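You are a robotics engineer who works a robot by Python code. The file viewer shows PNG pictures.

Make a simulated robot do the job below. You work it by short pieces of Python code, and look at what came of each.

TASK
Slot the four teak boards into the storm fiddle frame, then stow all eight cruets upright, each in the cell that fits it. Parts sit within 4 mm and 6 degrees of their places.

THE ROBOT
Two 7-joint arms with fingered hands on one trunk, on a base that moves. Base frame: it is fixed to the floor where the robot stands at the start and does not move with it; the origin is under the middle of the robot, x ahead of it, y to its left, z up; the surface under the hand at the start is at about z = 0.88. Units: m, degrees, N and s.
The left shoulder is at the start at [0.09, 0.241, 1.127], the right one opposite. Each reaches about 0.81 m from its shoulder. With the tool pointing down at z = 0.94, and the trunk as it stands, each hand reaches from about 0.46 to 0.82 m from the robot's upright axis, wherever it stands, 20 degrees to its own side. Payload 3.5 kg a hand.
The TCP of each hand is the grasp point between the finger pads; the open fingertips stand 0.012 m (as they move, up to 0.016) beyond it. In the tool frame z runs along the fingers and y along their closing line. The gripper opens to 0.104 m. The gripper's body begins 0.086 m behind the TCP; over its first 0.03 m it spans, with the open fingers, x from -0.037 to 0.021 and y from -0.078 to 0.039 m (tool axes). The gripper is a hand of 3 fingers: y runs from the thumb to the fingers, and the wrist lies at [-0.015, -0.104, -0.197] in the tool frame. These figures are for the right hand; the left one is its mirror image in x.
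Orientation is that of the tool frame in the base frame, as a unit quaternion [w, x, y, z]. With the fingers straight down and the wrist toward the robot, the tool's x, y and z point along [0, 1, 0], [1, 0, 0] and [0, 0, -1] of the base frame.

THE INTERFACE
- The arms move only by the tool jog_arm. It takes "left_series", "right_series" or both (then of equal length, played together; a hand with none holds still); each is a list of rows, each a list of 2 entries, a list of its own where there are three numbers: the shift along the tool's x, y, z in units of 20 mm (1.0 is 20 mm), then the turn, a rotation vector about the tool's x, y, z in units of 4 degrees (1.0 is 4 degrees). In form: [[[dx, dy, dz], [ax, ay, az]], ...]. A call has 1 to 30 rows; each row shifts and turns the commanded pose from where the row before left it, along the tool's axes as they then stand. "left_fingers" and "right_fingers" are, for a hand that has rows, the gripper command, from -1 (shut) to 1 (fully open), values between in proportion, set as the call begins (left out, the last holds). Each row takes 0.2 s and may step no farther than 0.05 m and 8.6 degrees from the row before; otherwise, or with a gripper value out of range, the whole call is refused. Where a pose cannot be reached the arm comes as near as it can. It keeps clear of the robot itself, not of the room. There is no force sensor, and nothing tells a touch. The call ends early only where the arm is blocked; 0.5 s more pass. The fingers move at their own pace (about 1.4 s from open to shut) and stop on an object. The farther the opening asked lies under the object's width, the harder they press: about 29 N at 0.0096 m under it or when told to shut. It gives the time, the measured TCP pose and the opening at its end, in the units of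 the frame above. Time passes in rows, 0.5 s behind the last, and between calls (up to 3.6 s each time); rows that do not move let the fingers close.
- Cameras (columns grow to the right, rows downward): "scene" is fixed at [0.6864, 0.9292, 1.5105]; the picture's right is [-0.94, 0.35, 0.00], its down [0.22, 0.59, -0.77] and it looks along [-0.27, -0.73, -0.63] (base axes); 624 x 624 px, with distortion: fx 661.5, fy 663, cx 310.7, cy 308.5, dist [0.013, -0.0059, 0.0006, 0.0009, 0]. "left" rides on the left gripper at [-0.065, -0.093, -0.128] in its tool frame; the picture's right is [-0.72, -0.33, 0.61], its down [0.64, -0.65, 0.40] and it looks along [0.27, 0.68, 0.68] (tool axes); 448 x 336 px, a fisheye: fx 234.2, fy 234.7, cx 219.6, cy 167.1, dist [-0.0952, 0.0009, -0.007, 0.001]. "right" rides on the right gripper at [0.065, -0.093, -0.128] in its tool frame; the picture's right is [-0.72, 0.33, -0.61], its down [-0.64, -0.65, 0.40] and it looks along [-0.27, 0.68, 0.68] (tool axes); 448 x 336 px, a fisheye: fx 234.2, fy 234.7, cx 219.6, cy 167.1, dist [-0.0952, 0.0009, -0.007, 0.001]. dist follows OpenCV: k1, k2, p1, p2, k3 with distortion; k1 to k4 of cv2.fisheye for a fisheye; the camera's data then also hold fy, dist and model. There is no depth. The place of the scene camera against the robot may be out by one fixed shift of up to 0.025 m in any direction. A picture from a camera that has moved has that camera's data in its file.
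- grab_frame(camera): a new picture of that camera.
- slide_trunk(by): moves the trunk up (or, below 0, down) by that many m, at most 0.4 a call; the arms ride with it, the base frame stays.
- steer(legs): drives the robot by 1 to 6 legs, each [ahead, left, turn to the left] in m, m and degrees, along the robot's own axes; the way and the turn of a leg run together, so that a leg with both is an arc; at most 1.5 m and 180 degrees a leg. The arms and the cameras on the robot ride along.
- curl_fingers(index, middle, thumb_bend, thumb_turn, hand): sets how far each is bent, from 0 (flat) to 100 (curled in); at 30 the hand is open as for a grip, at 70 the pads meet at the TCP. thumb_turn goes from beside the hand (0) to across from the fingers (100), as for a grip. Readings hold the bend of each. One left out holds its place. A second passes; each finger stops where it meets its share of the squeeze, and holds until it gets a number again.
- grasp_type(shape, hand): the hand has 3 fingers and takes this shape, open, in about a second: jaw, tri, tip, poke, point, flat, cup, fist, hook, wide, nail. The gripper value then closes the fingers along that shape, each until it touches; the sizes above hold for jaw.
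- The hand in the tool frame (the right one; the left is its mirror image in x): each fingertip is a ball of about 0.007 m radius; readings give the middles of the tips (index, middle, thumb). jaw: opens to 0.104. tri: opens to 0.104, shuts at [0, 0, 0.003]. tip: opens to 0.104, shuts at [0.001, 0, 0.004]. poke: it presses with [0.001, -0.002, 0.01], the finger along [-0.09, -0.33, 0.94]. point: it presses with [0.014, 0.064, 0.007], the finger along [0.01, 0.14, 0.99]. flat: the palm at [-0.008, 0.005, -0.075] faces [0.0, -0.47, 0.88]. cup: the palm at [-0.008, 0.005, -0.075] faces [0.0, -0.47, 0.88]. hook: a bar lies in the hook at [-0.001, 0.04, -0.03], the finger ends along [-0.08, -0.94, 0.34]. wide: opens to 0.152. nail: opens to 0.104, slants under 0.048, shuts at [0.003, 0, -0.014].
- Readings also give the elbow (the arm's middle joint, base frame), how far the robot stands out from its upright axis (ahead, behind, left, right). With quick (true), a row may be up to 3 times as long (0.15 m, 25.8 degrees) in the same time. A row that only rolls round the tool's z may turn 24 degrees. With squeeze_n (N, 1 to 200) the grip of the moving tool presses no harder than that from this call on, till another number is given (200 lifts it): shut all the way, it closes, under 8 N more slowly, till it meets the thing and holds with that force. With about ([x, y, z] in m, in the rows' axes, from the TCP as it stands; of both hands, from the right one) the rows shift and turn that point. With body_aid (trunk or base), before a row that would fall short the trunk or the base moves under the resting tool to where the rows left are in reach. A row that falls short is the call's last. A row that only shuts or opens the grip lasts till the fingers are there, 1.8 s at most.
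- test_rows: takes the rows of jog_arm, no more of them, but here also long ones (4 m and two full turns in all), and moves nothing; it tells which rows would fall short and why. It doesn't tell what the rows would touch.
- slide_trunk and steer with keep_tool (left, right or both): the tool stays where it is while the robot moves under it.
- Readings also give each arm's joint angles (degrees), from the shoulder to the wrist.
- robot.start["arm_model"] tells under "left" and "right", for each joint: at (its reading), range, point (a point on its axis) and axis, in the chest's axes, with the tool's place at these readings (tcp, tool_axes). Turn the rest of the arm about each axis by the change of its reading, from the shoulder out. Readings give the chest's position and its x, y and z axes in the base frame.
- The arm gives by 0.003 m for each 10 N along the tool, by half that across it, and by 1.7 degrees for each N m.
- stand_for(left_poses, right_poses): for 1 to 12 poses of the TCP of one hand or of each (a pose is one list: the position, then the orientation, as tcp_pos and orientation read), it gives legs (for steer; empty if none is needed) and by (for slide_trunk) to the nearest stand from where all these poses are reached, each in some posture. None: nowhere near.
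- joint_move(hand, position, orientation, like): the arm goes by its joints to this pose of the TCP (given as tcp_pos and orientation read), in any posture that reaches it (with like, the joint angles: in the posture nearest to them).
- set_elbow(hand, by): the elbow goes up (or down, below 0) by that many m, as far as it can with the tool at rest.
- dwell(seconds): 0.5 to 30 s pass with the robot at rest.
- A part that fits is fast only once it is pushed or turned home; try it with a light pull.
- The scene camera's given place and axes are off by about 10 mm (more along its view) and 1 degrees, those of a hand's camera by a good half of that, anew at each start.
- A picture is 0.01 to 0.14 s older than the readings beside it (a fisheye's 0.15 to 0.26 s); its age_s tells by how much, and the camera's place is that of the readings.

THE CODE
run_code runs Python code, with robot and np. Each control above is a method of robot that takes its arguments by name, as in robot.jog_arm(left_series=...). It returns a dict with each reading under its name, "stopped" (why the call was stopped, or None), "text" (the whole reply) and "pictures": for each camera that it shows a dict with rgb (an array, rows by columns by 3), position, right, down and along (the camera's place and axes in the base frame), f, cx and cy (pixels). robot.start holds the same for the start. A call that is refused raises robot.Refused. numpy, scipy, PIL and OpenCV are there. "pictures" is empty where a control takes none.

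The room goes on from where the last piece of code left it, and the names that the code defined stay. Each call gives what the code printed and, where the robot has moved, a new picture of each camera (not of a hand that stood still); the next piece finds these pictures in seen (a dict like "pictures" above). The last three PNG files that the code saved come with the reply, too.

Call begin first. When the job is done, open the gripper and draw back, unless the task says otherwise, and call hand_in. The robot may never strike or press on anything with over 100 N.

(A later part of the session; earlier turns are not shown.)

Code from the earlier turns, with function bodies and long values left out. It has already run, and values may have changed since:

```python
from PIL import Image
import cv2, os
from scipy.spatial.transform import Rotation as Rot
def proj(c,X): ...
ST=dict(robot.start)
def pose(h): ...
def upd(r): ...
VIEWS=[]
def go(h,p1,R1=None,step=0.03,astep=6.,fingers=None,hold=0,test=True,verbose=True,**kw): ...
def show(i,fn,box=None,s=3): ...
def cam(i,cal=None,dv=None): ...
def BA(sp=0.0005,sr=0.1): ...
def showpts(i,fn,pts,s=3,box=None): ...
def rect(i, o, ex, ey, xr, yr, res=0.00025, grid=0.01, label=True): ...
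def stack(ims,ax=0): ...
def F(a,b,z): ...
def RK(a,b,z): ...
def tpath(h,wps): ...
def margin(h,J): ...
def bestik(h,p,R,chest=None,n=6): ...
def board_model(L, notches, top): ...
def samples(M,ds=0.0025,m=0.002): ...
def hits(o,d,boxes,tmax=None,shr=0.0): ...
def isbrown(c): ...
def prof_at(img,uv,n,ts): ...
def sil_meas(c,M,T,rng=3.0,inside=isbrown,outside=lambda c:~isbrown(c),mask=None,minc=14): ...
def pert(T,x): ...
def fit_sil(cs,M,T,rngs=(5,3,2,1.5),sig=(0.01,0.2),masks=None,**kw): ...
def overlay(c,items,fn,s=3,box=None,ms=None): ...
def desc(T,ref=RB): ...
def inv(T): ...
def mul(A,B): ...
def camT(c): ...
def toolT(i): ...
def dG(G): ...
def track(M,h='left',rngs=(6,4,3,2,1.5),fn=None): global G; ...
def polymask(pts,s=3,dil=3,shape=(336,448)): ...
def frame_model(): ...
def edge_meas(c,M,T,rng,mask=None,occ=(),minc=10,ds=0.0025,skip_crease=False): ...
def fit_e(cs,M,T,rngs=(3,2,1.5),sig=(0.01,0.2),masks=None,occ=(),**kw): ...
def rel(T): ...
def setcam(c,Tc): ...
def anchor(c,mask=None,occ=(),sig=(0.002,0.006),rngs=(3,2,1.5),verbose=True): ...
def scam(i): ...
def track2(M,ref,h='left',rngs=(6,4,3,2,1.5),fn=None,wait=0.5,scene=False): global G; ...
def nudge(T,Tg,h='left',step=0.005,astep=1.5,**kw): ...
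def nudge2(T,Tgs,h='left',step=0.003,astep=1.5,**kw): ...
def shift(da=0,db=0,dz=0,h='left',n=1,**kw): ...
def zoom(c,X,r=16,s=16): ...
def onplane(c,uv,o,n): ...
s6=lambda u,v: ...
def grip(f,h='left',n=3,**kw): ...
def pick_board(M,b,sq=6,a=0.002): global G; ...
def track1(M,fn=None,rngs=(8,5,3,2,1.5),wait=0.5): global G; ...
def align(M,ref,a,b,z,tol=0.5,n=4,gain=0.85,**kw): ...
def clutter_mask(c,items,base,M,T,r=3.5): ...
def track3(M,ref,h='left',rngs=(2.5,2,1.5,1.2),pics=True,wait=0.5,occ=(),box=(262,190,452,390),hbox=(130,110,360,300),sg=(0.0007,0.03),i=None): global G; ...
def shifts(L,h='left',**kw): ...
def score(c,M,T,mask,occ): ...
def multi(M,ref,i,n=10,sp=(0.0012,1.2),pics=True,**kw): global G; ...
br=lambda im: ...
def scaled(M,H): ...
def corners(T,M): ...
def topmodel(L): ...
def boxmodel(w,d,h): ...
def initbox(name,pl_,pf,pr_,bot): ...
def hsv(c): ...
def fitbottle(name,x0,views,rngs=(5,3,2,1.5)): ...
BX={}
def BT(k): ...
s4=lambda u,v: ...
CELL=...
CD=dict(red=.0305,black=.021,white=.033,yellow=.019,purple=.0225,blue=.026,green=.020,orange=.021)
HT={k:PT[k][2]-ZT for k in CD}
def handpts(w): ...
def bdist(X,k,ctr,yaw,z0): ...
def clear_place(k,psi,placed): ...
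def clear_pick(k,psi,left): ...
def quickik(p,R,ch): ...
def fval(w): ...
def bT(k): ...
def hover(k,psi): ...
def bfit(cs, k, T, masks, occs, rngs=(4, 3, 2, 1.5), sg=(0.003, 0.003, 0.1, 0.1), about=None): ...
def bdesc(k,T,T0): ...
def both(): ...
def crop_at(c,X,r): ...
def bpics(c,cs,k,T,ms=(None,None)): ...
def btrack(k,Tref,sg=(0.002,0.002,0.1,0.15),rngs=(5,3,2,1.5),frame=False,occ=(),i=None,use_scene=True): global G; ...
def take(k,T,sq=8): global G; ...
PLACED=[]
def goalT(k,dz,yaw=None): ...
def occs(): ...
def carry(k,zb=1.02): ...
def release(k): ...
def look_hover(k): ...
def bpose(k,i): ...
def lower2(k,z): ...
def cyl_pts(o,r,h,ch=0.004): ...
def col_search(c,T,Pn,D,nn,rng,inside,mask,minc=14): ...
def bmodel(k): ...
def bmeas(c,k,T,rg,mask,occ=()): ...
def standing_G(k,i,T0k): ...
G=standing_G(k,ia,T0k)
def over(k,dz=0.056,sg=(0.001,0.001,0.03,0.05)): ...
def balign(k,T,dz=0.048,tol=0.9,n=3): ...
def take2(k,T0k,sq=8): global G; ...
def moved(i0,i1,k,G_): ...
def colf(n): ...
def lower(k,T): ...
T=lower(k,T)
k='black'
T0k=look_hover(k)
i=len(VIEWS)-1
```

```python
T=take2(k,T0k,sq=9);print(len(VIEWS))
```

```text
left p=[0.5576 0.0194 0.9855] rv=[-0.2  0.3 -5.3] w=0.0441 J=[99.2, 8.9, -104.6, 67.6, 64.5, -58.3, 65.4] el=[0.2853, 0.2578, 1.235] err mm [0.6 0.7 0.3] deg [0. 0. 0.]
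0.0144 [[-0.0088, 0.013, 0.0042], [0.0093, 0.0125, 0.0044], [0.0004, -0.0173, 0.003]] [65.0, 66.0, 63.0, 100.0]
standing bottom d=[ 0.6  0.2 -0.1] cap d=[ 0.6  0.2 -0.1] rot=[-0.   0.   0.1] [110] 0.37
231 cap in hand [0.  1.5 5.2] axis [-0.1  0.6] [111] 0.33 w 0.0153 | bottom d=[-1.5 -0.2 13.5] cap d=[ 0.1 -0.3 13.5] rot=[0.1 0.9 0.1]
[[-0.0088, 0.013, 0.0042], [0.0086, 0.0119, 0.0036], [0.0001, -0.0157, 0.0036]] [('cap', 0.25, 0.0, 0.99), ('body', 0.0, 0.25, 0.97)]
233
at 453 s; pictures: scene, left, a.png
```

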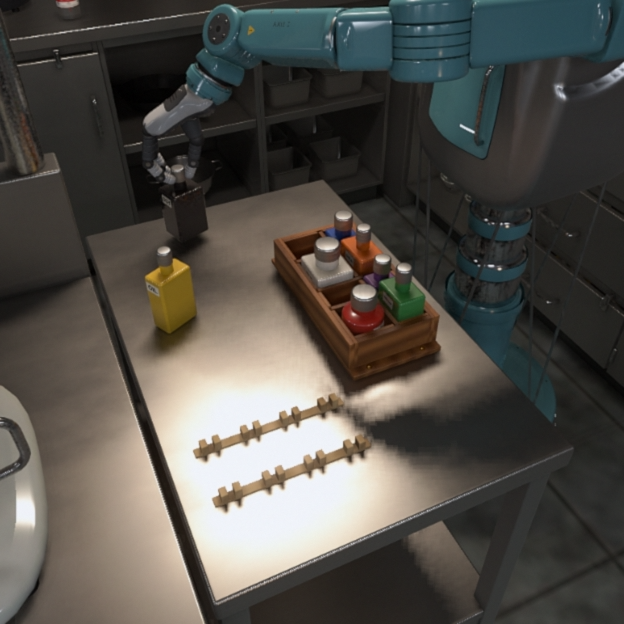

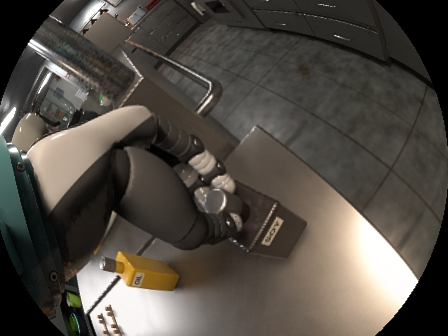

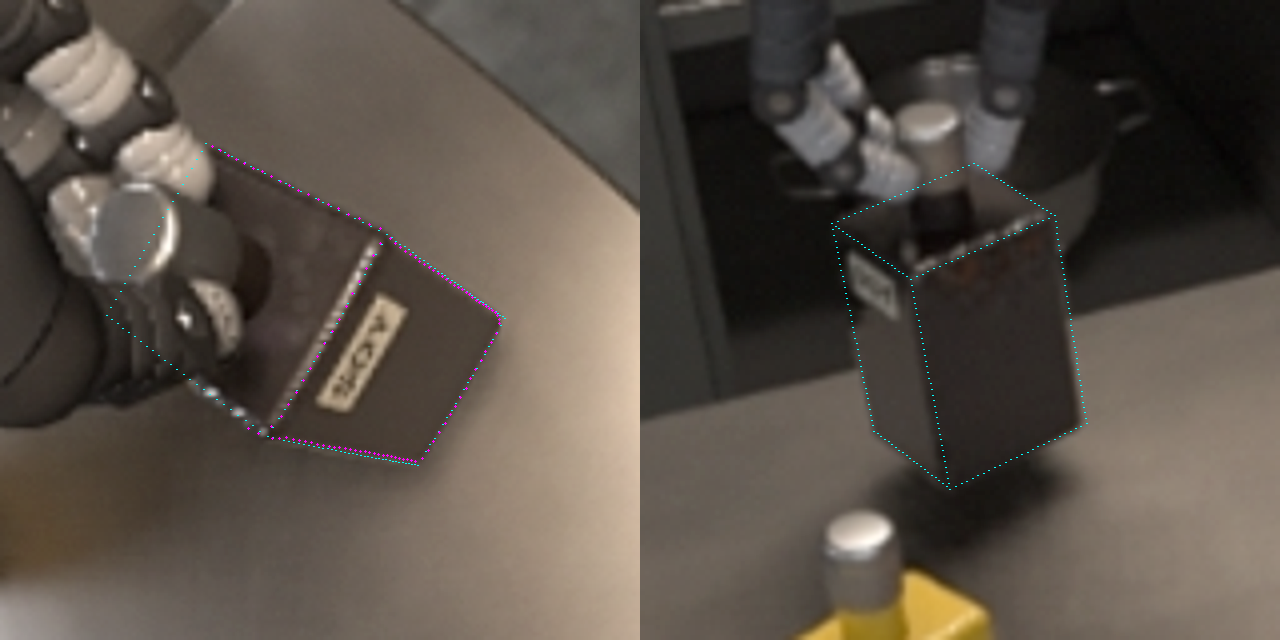

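```python
carry(k);T=over(k);print(moved(231,len(VIEWS)-2,k,G));T,ok=balign(k,T)
```

```text
left p=[0.4041 0.1823 1.0493] rv=[ -0.3  -0.3 -22.6] w=0.0143 J=[106.9, 56.7, -99.4, 122.4, 66.7, -60.2, 51.1] el=[0.1707, 0.4767, 1.26] err mm [-0.4  0.5 -1.1] deg [-0.   0.3 -0.2]
233 cap in hand [1.7 1.6 6.2] axis [2.3 1. ] [118, 147] 0.33 w 0.0144 | bottom d=[-2.9 -2.6 -2.7] cap d=[-0.1  1.2 -2.8] rot=[-2.2  1.6 -1.6]
     bottom a,b,z(above floor) [ 2.4  3.1 53.3]
[('cap', -0.5, -0.75, 0.85), ('body', -1.0, 1.25, 0.77)]
[('cap', 0.0, 0.0, 0.99), ('body', 0.75, -0.75, 0.81)]
235 cap in hand [1.6 1.6 6.5] axis [2.3 1.2] [115, 145] 0.31 w 0.0142 | bottom d=[0.6 0.7 0.4] cap d=[0.8 0.8 0.4] rot=[-0.1  0.1 -1.2]
     bottom a,b,z(above floor) [-0.7 -0.6 48.4]
at 461 s; pictures: scene, left, a.png
```

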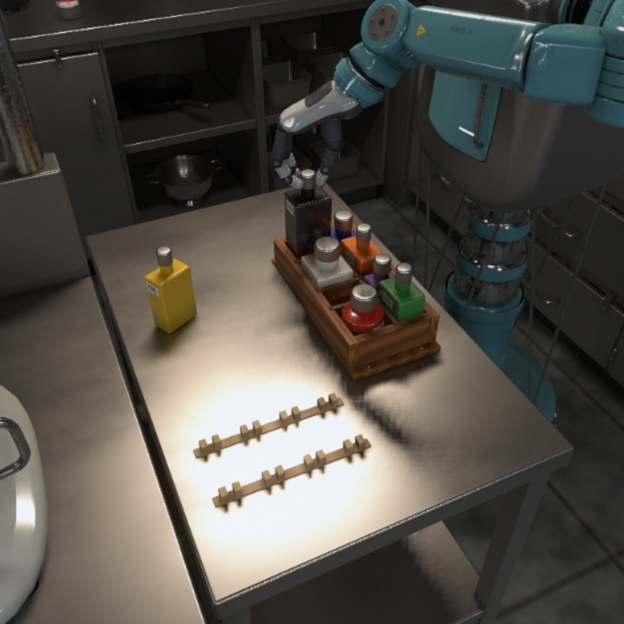

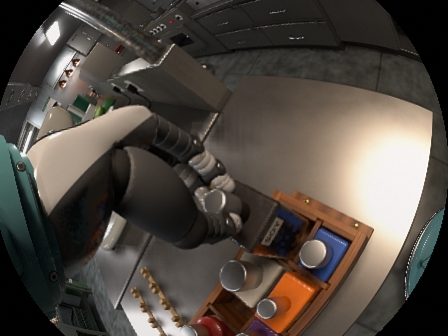

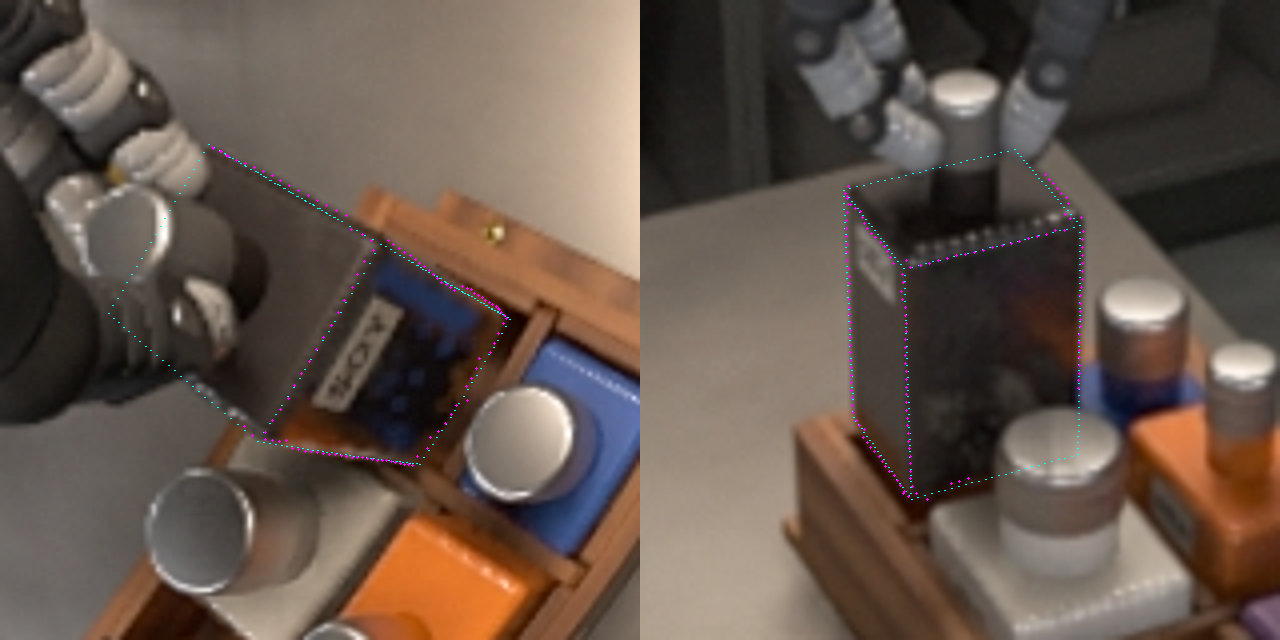

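```python
T=lower(k,T)
```

```text
[-0.3 -0.3 35.2] [('cap', 0.0, -0.5, 0.97), ('body', 1.25, -1.5, 0.77)]
Traceback (most recent call last):
  File "code93", line 1, in <module>
    T=lower(k,T)
  File "code86", line 6, in lower
    assert max(np.hypot(*m[1:3]) for m in mv)<1.3 and e[2]<38,mv
           ^^^^^^^^^^^^^^^^^^^^^^^^^^^^^^^^^^^^^^^^^^^^^^^^^^
AssertionError: [('cap', 0.0, -0.5, 0.97), ('body', 1.25, -1.5, 0.77)]
at 463 s; pictures: scene, left, a.png
```

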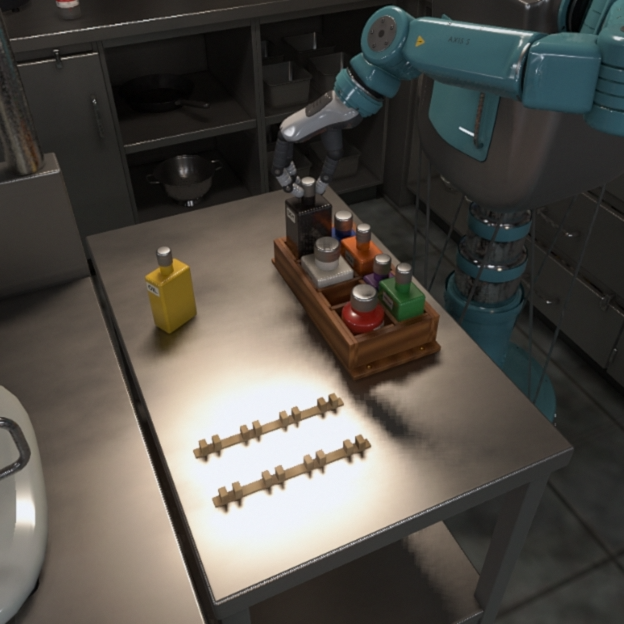

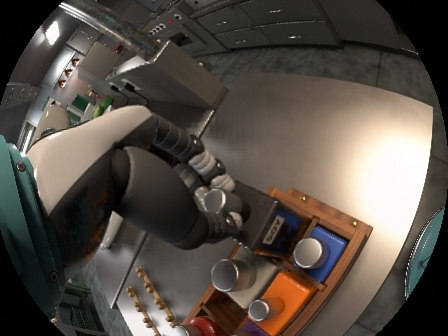

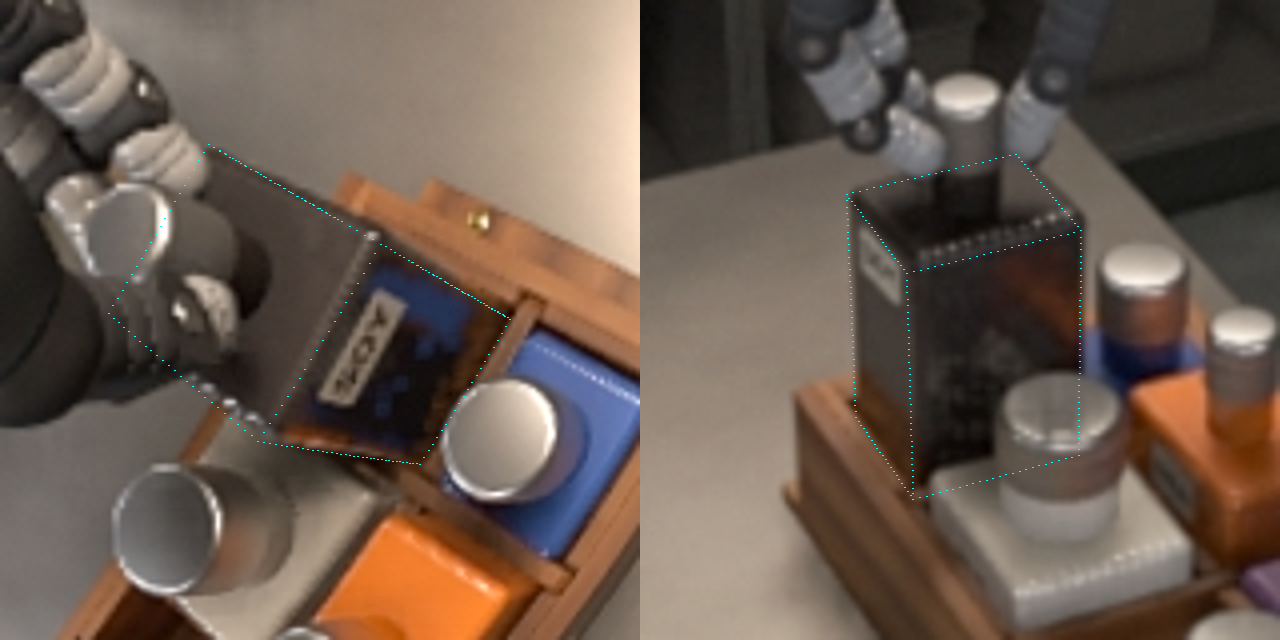

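```python
print(ST['left_fingertips'],ST.get('left_opening'))
i=len(VIEWS)-2
G_old=G
T=btrack(k,goalT(k,0.036),frame=True,occ=occs(),rngs=(3,2,1.5),sg=(0.001,0.001,0.03,0.05),i=i)
show(i+1,'b.png',(262,160,372,290),8)
```

```text
[[-0.009, 0.0141, 0.0038], [0.0093, 0.0128, 0.0048], [-0.0018, -0.0161, 0.0037]] None
237 cap in hand [0.9 1.7 6.5] axis [3.1 1.8] [91, 125] 0.3 w 0.0152 | bottom d=[-1.5 -1.1 -0.8] cap d=[ 0.  -0.2 -0.8] rot=[-0.5  0.9  0.5]
     bottom a,b,z(above floor) [ 1.   1.6 35.2]
at 463 s; pictures: a.png, b.png
```

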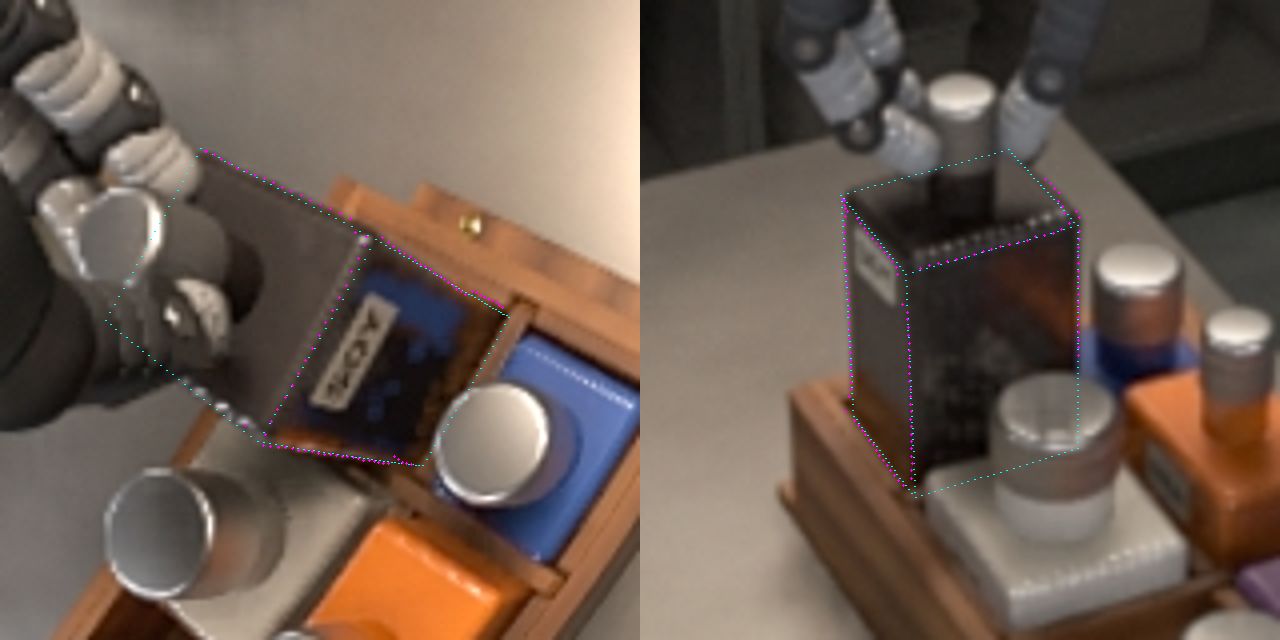

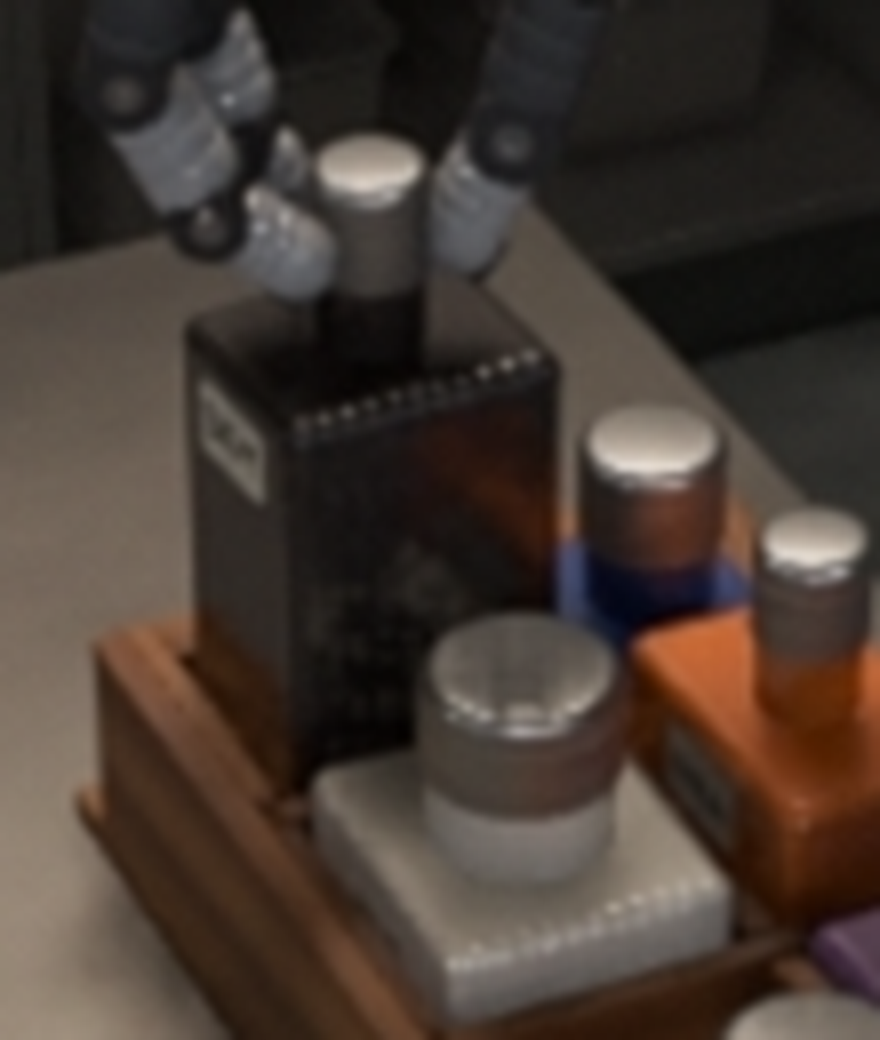

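```python
i0=len(VIEWS)-2
shifts([(-0.3,-0.4,-12,4)]);i=both();mv=moved(i0,i,k,G);print(mv)
T=btrack(k,goalT(k,0.023),frame=True,occ=occs(),rngs=(3,2,1.5),sg=(0.001,0.001,0.03,0.05),i=i)
```

```text
[('cap', 0.0, 0.0, 0.99), ('body', 0.0, 0.25, 0.82)]
239 cap in hand [1.6 1.5 6. ] axis [5.2 2.1] [125, 107] 0.34 w 0.0151 | bottom d=[-2.8 -3.6  1.6] cap d=[0.8 0.7 1.5] rot=[-2.4  2.1 -0. ]
     bottom a,b,z(above floor) [ 3.4  3.1 24.6]
at 465 s; pictures: scene, left, a.png
```

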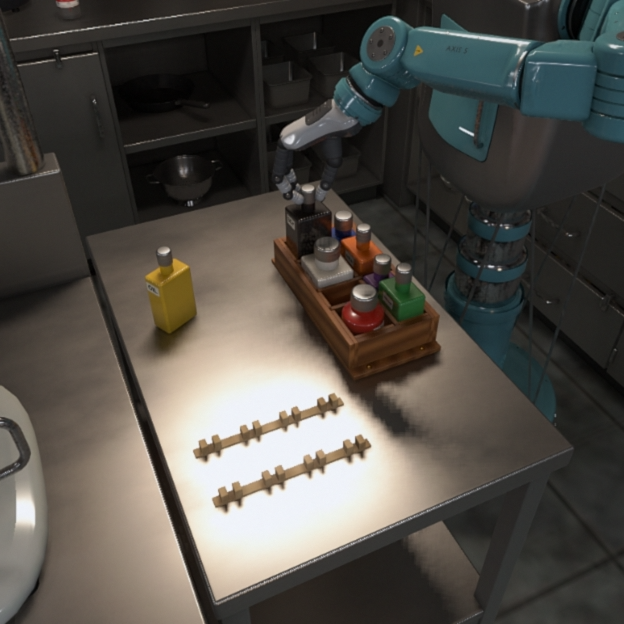

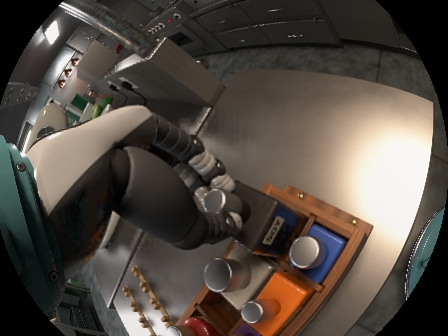

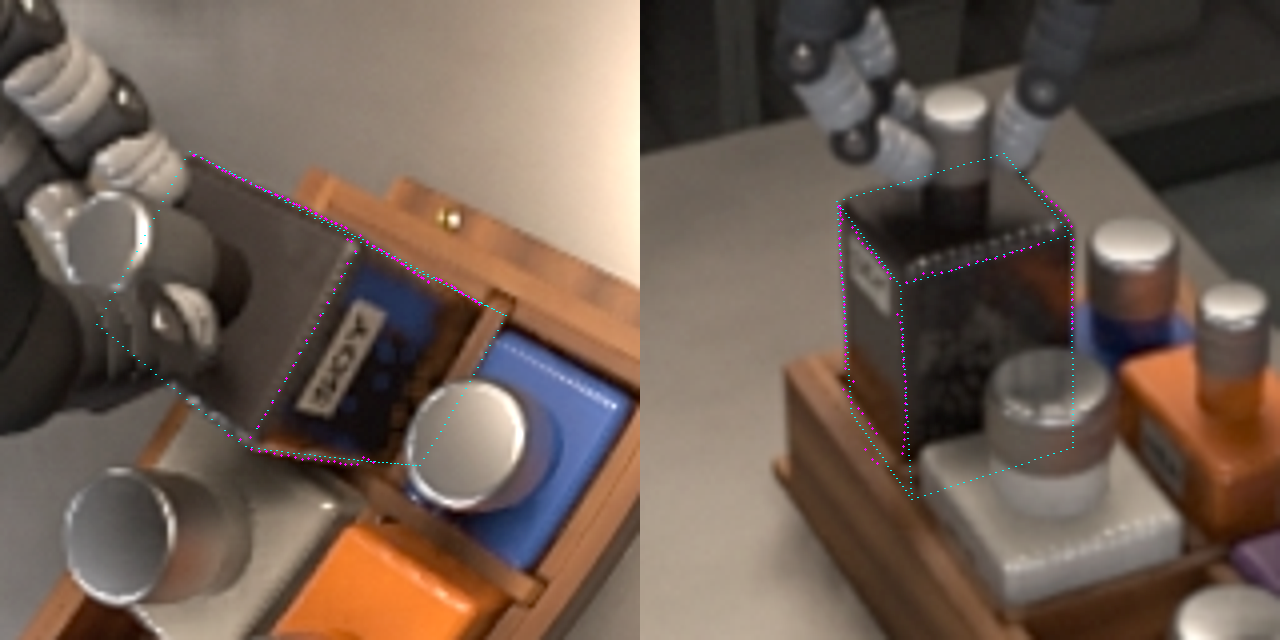

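```python
G=G_old
T,e=bpose(k,len(VIEWS)-2);print(e)
T=lower2(k,e[2])
```

```text
[-0.5556 -0.7909 24.0062]
[-0.7 -0.7  9.3] [('cap', 0.0, 0.0, 1.0), ('body', 0.0, 0.0, 0.72)]
[-0.8 -0.6 -0.4] [('cap', 0.0, 0.0, 1.0), ('body', 0.0, 0.0, 0.53)]
at 468 s; pictures: scene, left, a.png
```

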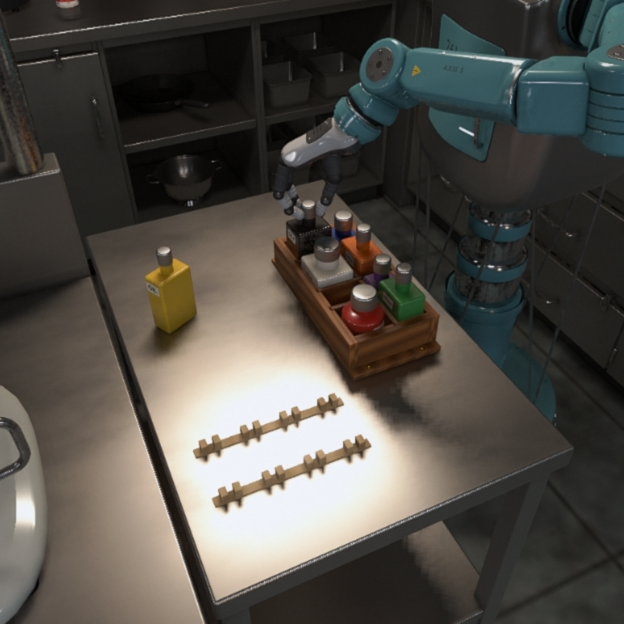

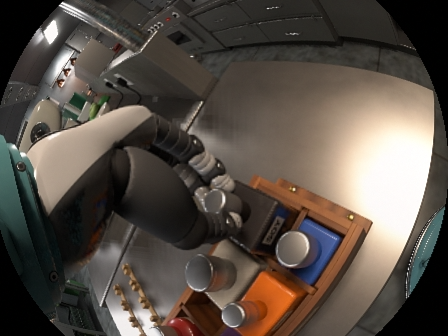

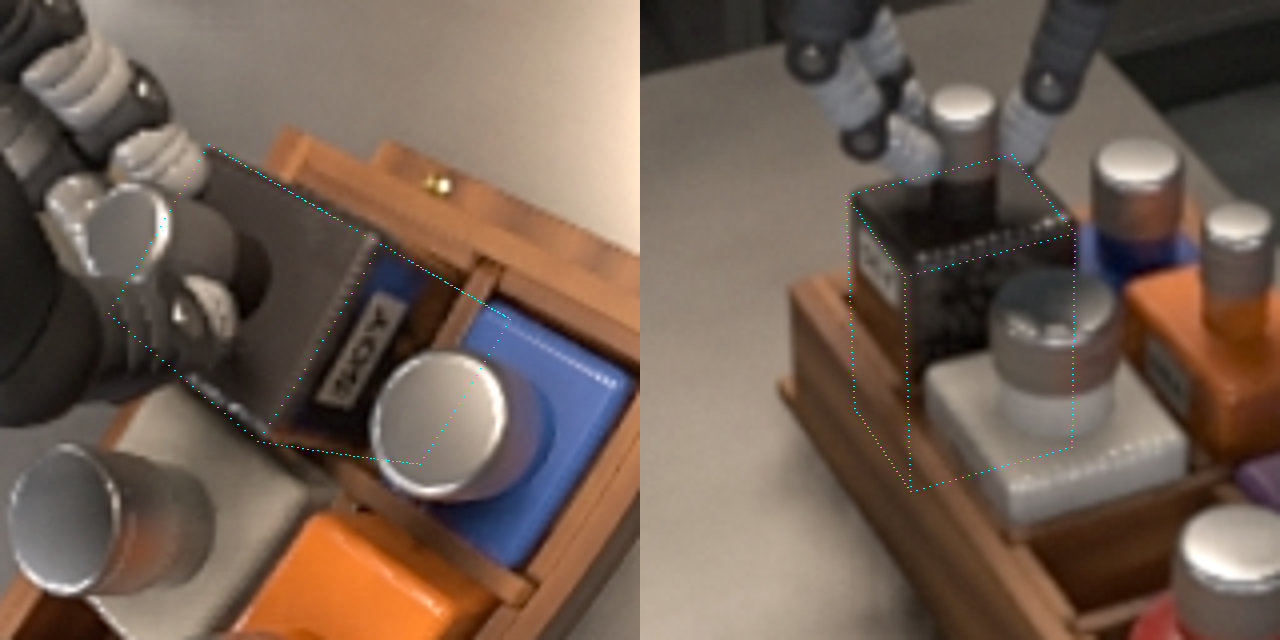

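```python
release(k); k='yellow'; T0k=look_hover(k)
i=len(VIEWS)-1
overlay(cam(i),[(bmodel(k),T0k,(0,255,255))],'a.png',8,(215,175,330,275))
```

```text
0.031 [[-0.0087, 0.0231, 0.0051], [0.0097, 0.0232, 0.0044], [0.0007, -0.0233, 0.0032]] [58.0, 58.0, 58.0, 100.0]
left p=[0.6193 0.2137 1.0289] rv=[-0.2 -0.3 10. ] w=0.0423 J=[102.2, 25.0, -102.0, 60.2, 70.1, -59.3, 53.8] el=[0.2677, 0.345, 1.2467] err mm [0.2 0.3 1.4] deg [-0.1 -0.3 -0. ]
bottom d=[-0.8 -0.1 -0.1] cap d=[-0.8 -0.2 -0.1] rot=[0.  0.  1.1] [89] 0.36
at 476 s; pictures: scene, left, a.png
```

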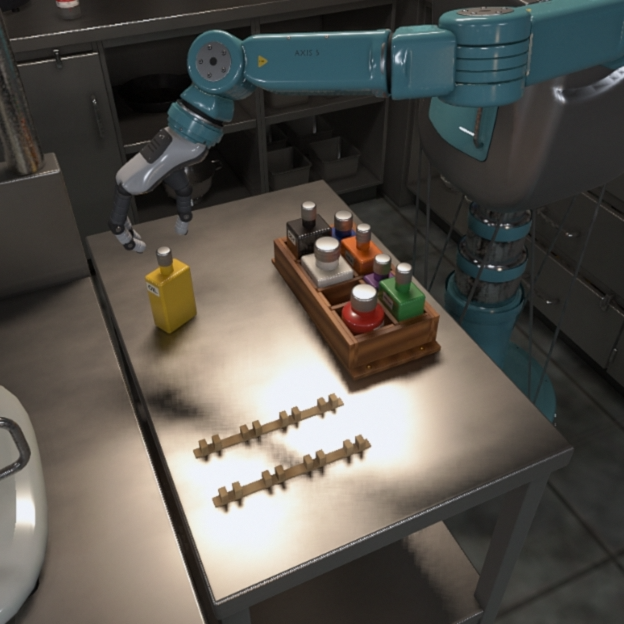

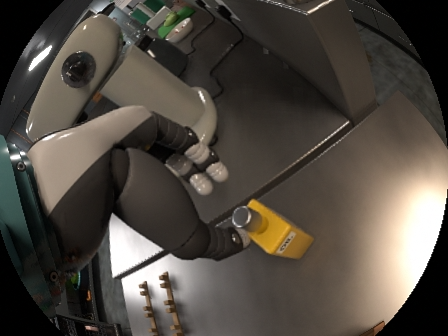

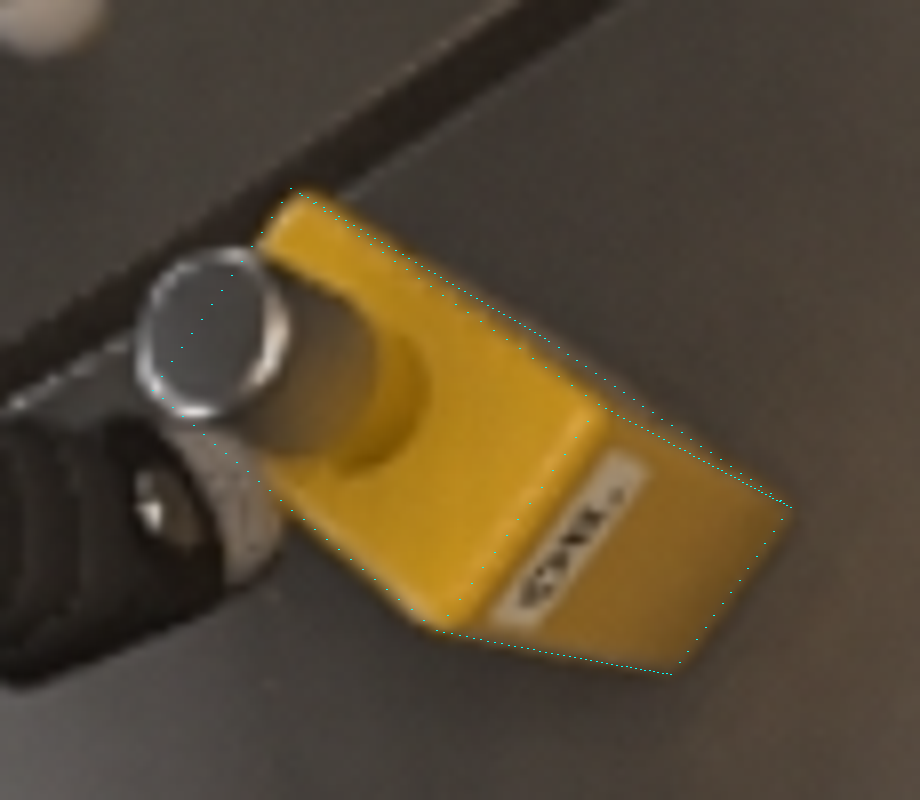

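```python
T=take2(k,T0k,sq=9);iy=len(VIEWS)-2;print(iy)
```

```text
left p=[0.6182 0.213  0.9897] rv=[ 0.2 -0.6 10. ] w=0.0423 J=[98.3, 24.8, -102.6, 60.1, 66.5, -56.3, 56.2] el=[0.2701, 0.3417, 1.229] err mm [-0.1 -0.3 -1.8] deg [ 0.4 -0.2  0. ]
0.012 [[-0.0096, 0.012, 0.0039], [0.0081, 0.0102, 0.0046], [-0.0001, -0.0169, 0.003]] [66.0, 68.0, 63.0, 100.0]
standing bottom d=[0.1 1.6 0. ] cap d=[0.1 1.5 0. ] rot=[ 0. -0.  3.] [99] 0.29
248 cap in hand [ 0.5 -1.2  3.2] axis [0.  0.8] [86] 0.42 w 0.0099 | bottom d=[-0.1  1.9 14.3] cap d=[ 0.5  1.6 14.3] rot=[0.2 0.3 3.4]
[[-0.0096, 0.012, 0.0039], [0.0091, 0.0102, 0.0037], [0.0011, -0.0155, 0.0028]] [('cap', 0.25, 0.0, 0.97), ('body', -0.5, 1.25, 0.9)]
248
at 484 s; pictures: scene, left, a.png
```

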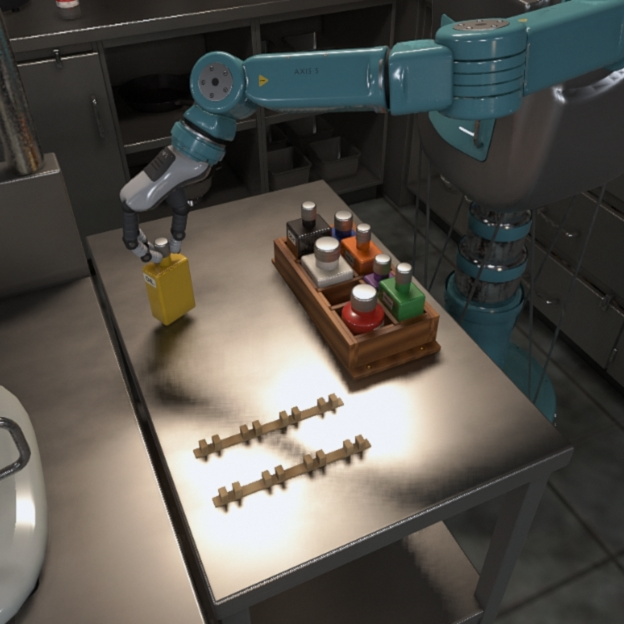

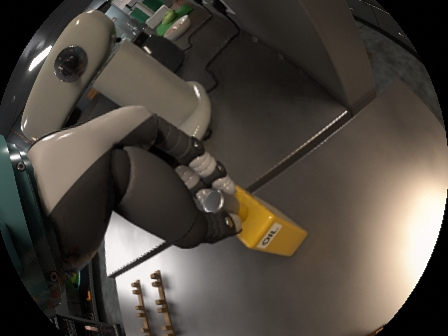

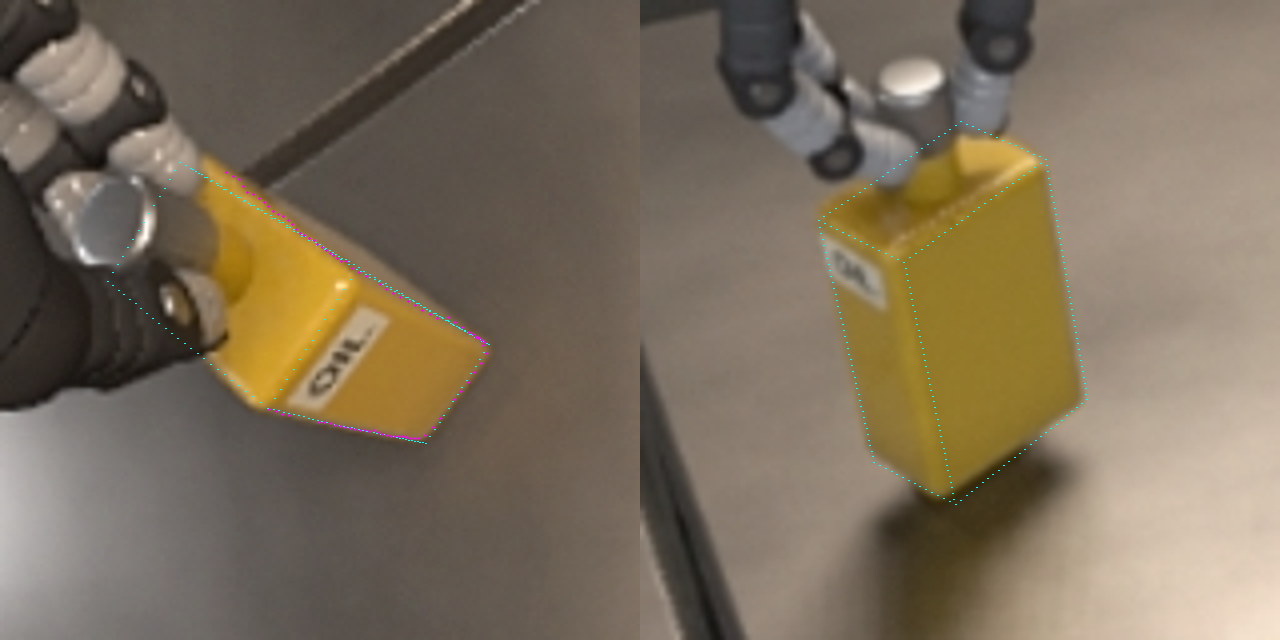

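```python
Gy0=G
colf_old=colf
def colf(k,*a,**kw):
    if k=='yellow': return None
    return colf_old(k,*a,**kw)
# restart from a prior yawed back by 4 deg
Tt=toolT(iy);T=mul(Tt,G);T=(T[0]+np.array([0,-0.0015,0]),Rot.from_euler('z',-4,degrees=True).as_matrix()@T[1]);G=mul(inv(Tt),T)
T=btrack(k,T0k,sg=(0.001,0.001,0.03,0.06),rngs=(3,2,1.5),i=iy)
```

```text
248 cap in hand [-1.4 -1.9  2.9] axis [0.5 0.1] [149, 147] 0.24 w 0.0099 | bottom d=[ 0.9 -0.8 14.6] cap d=[ 0.1 -0.4 14.6] rot=[-0.2 -0.4 -2.1]
at 484 s; pictures: a.png
```

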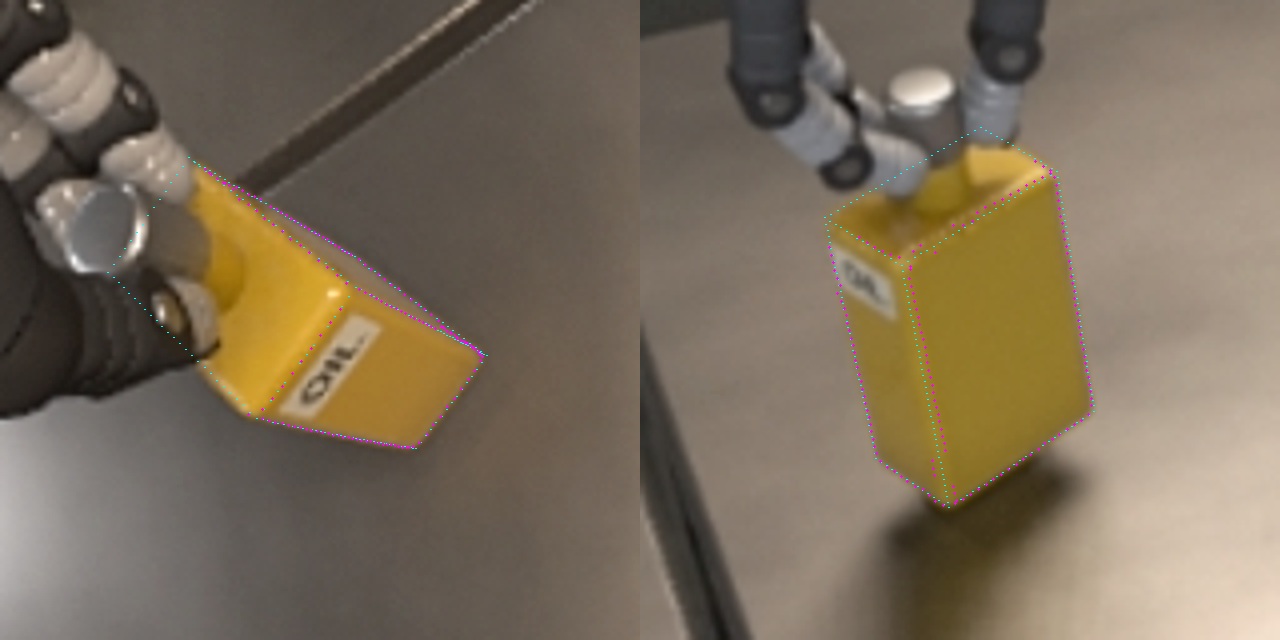

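```python
carry(k);T=over(k);print(moved(iy,len(VIEWS)-2,k,G));T,ok=balign(k,T)
```

```text
left p=[0.4009 0.3031 1.0539] rv=[  0.5  -0.2 -14.8] w=0.0099 J=[108.8, 74.4, -99.7, 120.8, 72.3, -59.6, 37.3] el=[0.0896, 0.5237, 1.2473] err mm [ 0.9  0.6 -0.5] deg [0.  0.  0.1]
250 cap in hand [-1.8 -1.4  3.6] axis [0.2 0.3] [141, 138] 0.37 w 0.0099 | bottom d=[ 1.3  0.3 -1.3] cap d=[ 2.4 -0.2 -1.4] rot=[0.3 0.6 0.3]
     bottom a,b,z(above floor) [-0.2 -1.4 54.7]
[('cap', 0.5, -0.5, 0.75), ('body', 1.0, -1.0, 0.75)]
[('cap', -0.75, -0.25, 0.88), ('body', 0.25, -0.75, 0.81)]
252 cap in hand [-2.2 -0.9  3.4] axis [0.1 2.1] [150, 135] 0.38 w 0.0112 | bottom d=[-3.6  0.4  0.8] cap d=[ 0.3 -0.8  0.7] rot=[0.7 2.1 3.6]
     bottom a,b,z(above floor) [-0.7  3.6 48.8]
[('cap', -0.25, 0.0, 0.98), ('body', -0.5, 1.0, 0.88)]
254 cap in hand [-2.2 -0.7  3.5] axis [-0.3  2.6] [146, 135] 0.35 w 0.0111 | bottom d=[0.2 1.5 0.7] cap d=[0.7 0.3 0.7] rot=[ 0.7  0.3 -0.3]
     bottom a,b,z(above floor) [-1.5 -0.3 48.7]
[ 1.6  0.9 47.9] bottom d=[-0.7 -1.6 -0.1] cap d=[-0.8 -1.1 -0.1] rot=[-0.3 -0.  -0.3] [('cap', 0.0, 0.0, 1.0), ('body', 0.0, 0.0, 0.95)]
at 495 s; pictures: scene, left, a.png
```

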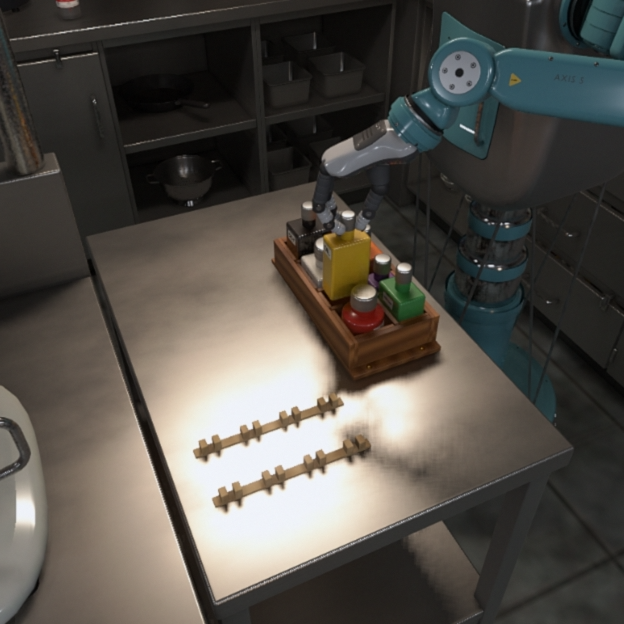

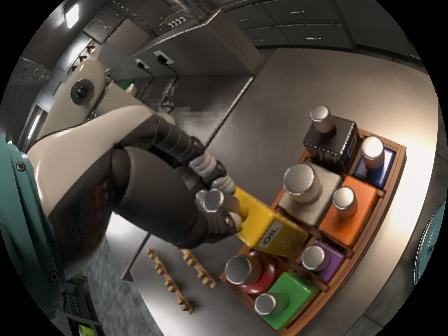

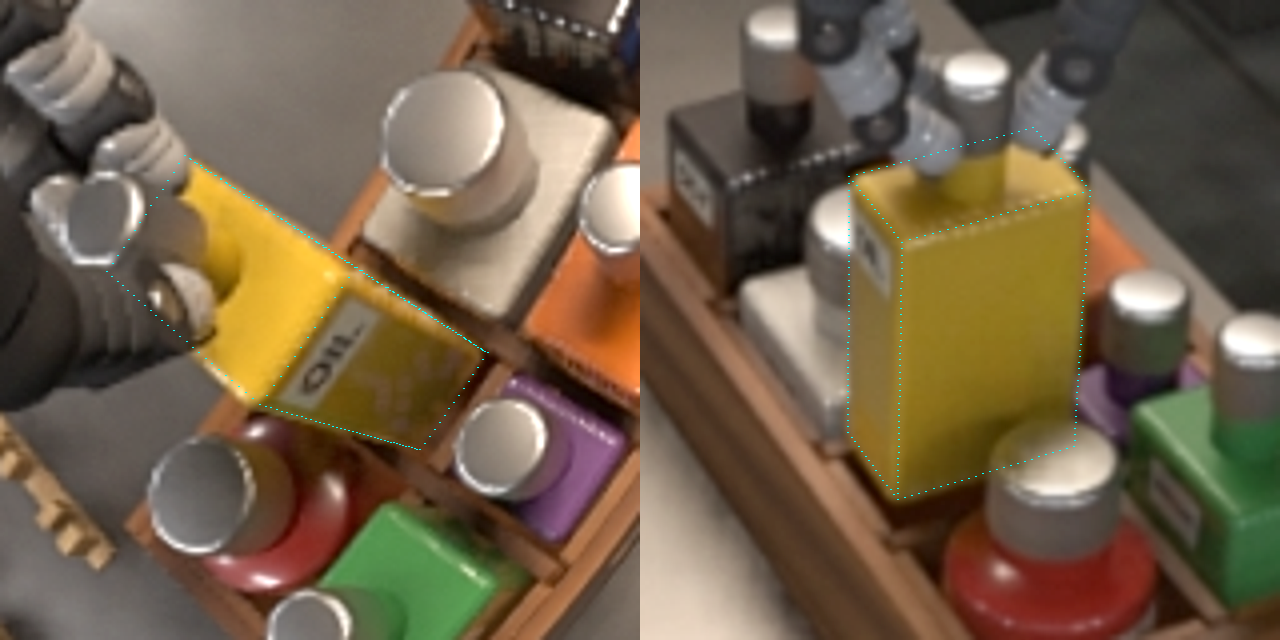

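```python
T=lower(k,T)
```

```text
[ 0.6  1.4 35.7] [('cap', 0.0, 0.0, 1.0), ('body', -0.25, 0.25, 0.93)]
[0.4 0.5 9.1] [('cap', 0.0, 0.25, 0.98), ('body', 0.25, 0.0, 0.7)]
[1.2 0.7 0.4] [('cap', 0.0, 0.0, 0.99), ('body', 0.0, 0.0, 0.47)]
at 501 s; pictures: scene, left, a.png
```

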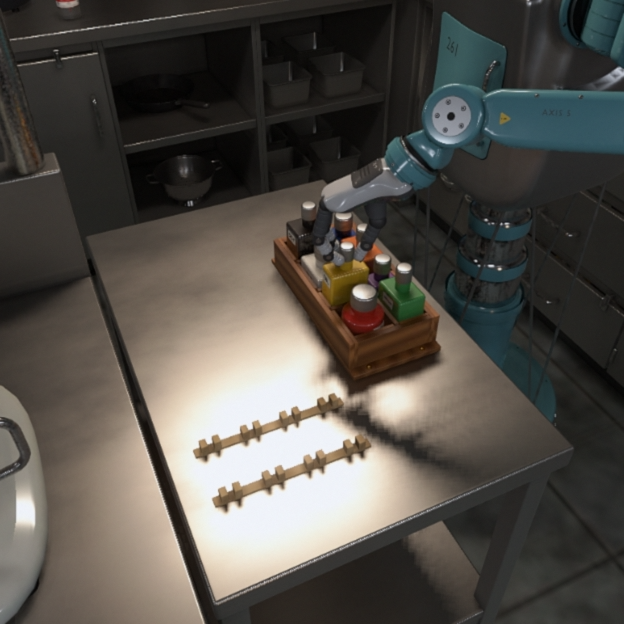

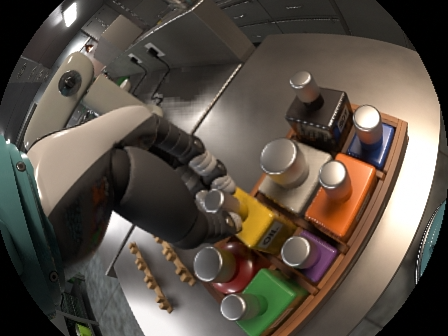

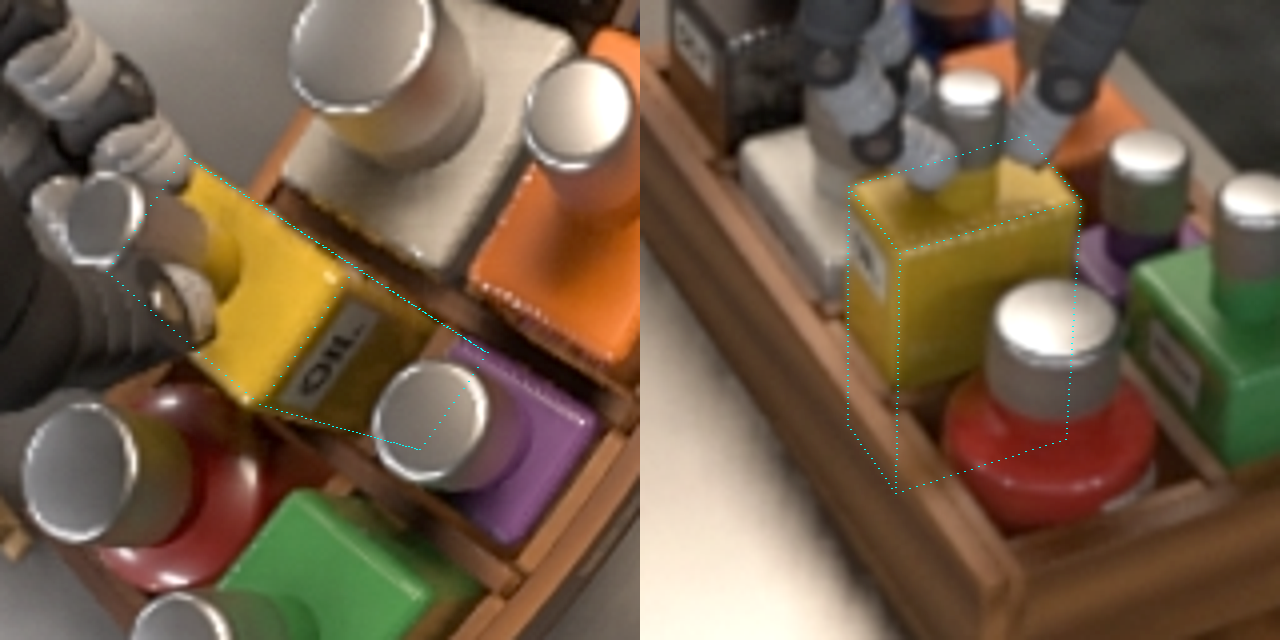

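```python
release(k)
p,R=pose('left');go('left',p+[0.02,0,0.03],R,verbose=False)
upd(robot.dwell(seconds=1.0))
i=both();print(i)
def capring(kk):
    r=CD[kk]/2;ts=np.linspace(0,2*np.pi,17);z=HT[kk]
    return dict(E=[(np.array([r*np.cos(a),r*np.sin(a),z]),np.array([r*np.cos(b),r*np.sin(b),z])) for a,b in zip(ts[:-1],ts[1:])],boxes=[])
def toprect(kk):
    M=bmodel(kk);zm=max(max(a[2],b[2]) for a,b in M['E'])
    return dict(E=[(a,b) for a,b in M['E'] if min(a[2],b[2])>zm-1e-4],boxes=[])
def draw(c,rgb,box,s,fn):
    x0,y0_,x1,y1=box
    im=cv2.resize(rgb[y0_:y1,x0:x1],None,fx=s,fy=s,interpolation=cv2.INTER_CUBIC)
    for kk in CELL:
        Tg=goalT(kk,0)
        for M in (capring(kk),toprect(kk)):
            for a,b in M['E']:
                n=max(2,int(np.linalg.norm(a-b)/0.002));P=a+(b-a)*np.linspace(0,1,n)[:,None]
                for u,v in proj(c,Tg[0]+P@Tg[1].T):
                    cv2.circle(im,(int((u-x0+0.5)*s),int((v-y0_+0.5)*s)),1,(0,255,255),-1)
    Image.fromarray(im).save(fn)
draw(scam(i+1),VIEWS[i+1]['rgb'],(262,190,452,390),6,'b.png')
draw(cam(i),VIEWS[i]['rgb'],(215,130,415,330),6,'a.png')
```

```text
0.0289 [[-0.0092, 0.0211, 0.0045], [0.008, 0.0217, 0.0033], [0.0002, -0.0235, 0.003]] [58.0, 59.0, 59.0, 100.0]
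264
at 507 s; pictures: scene, left, b.png, a.png
```

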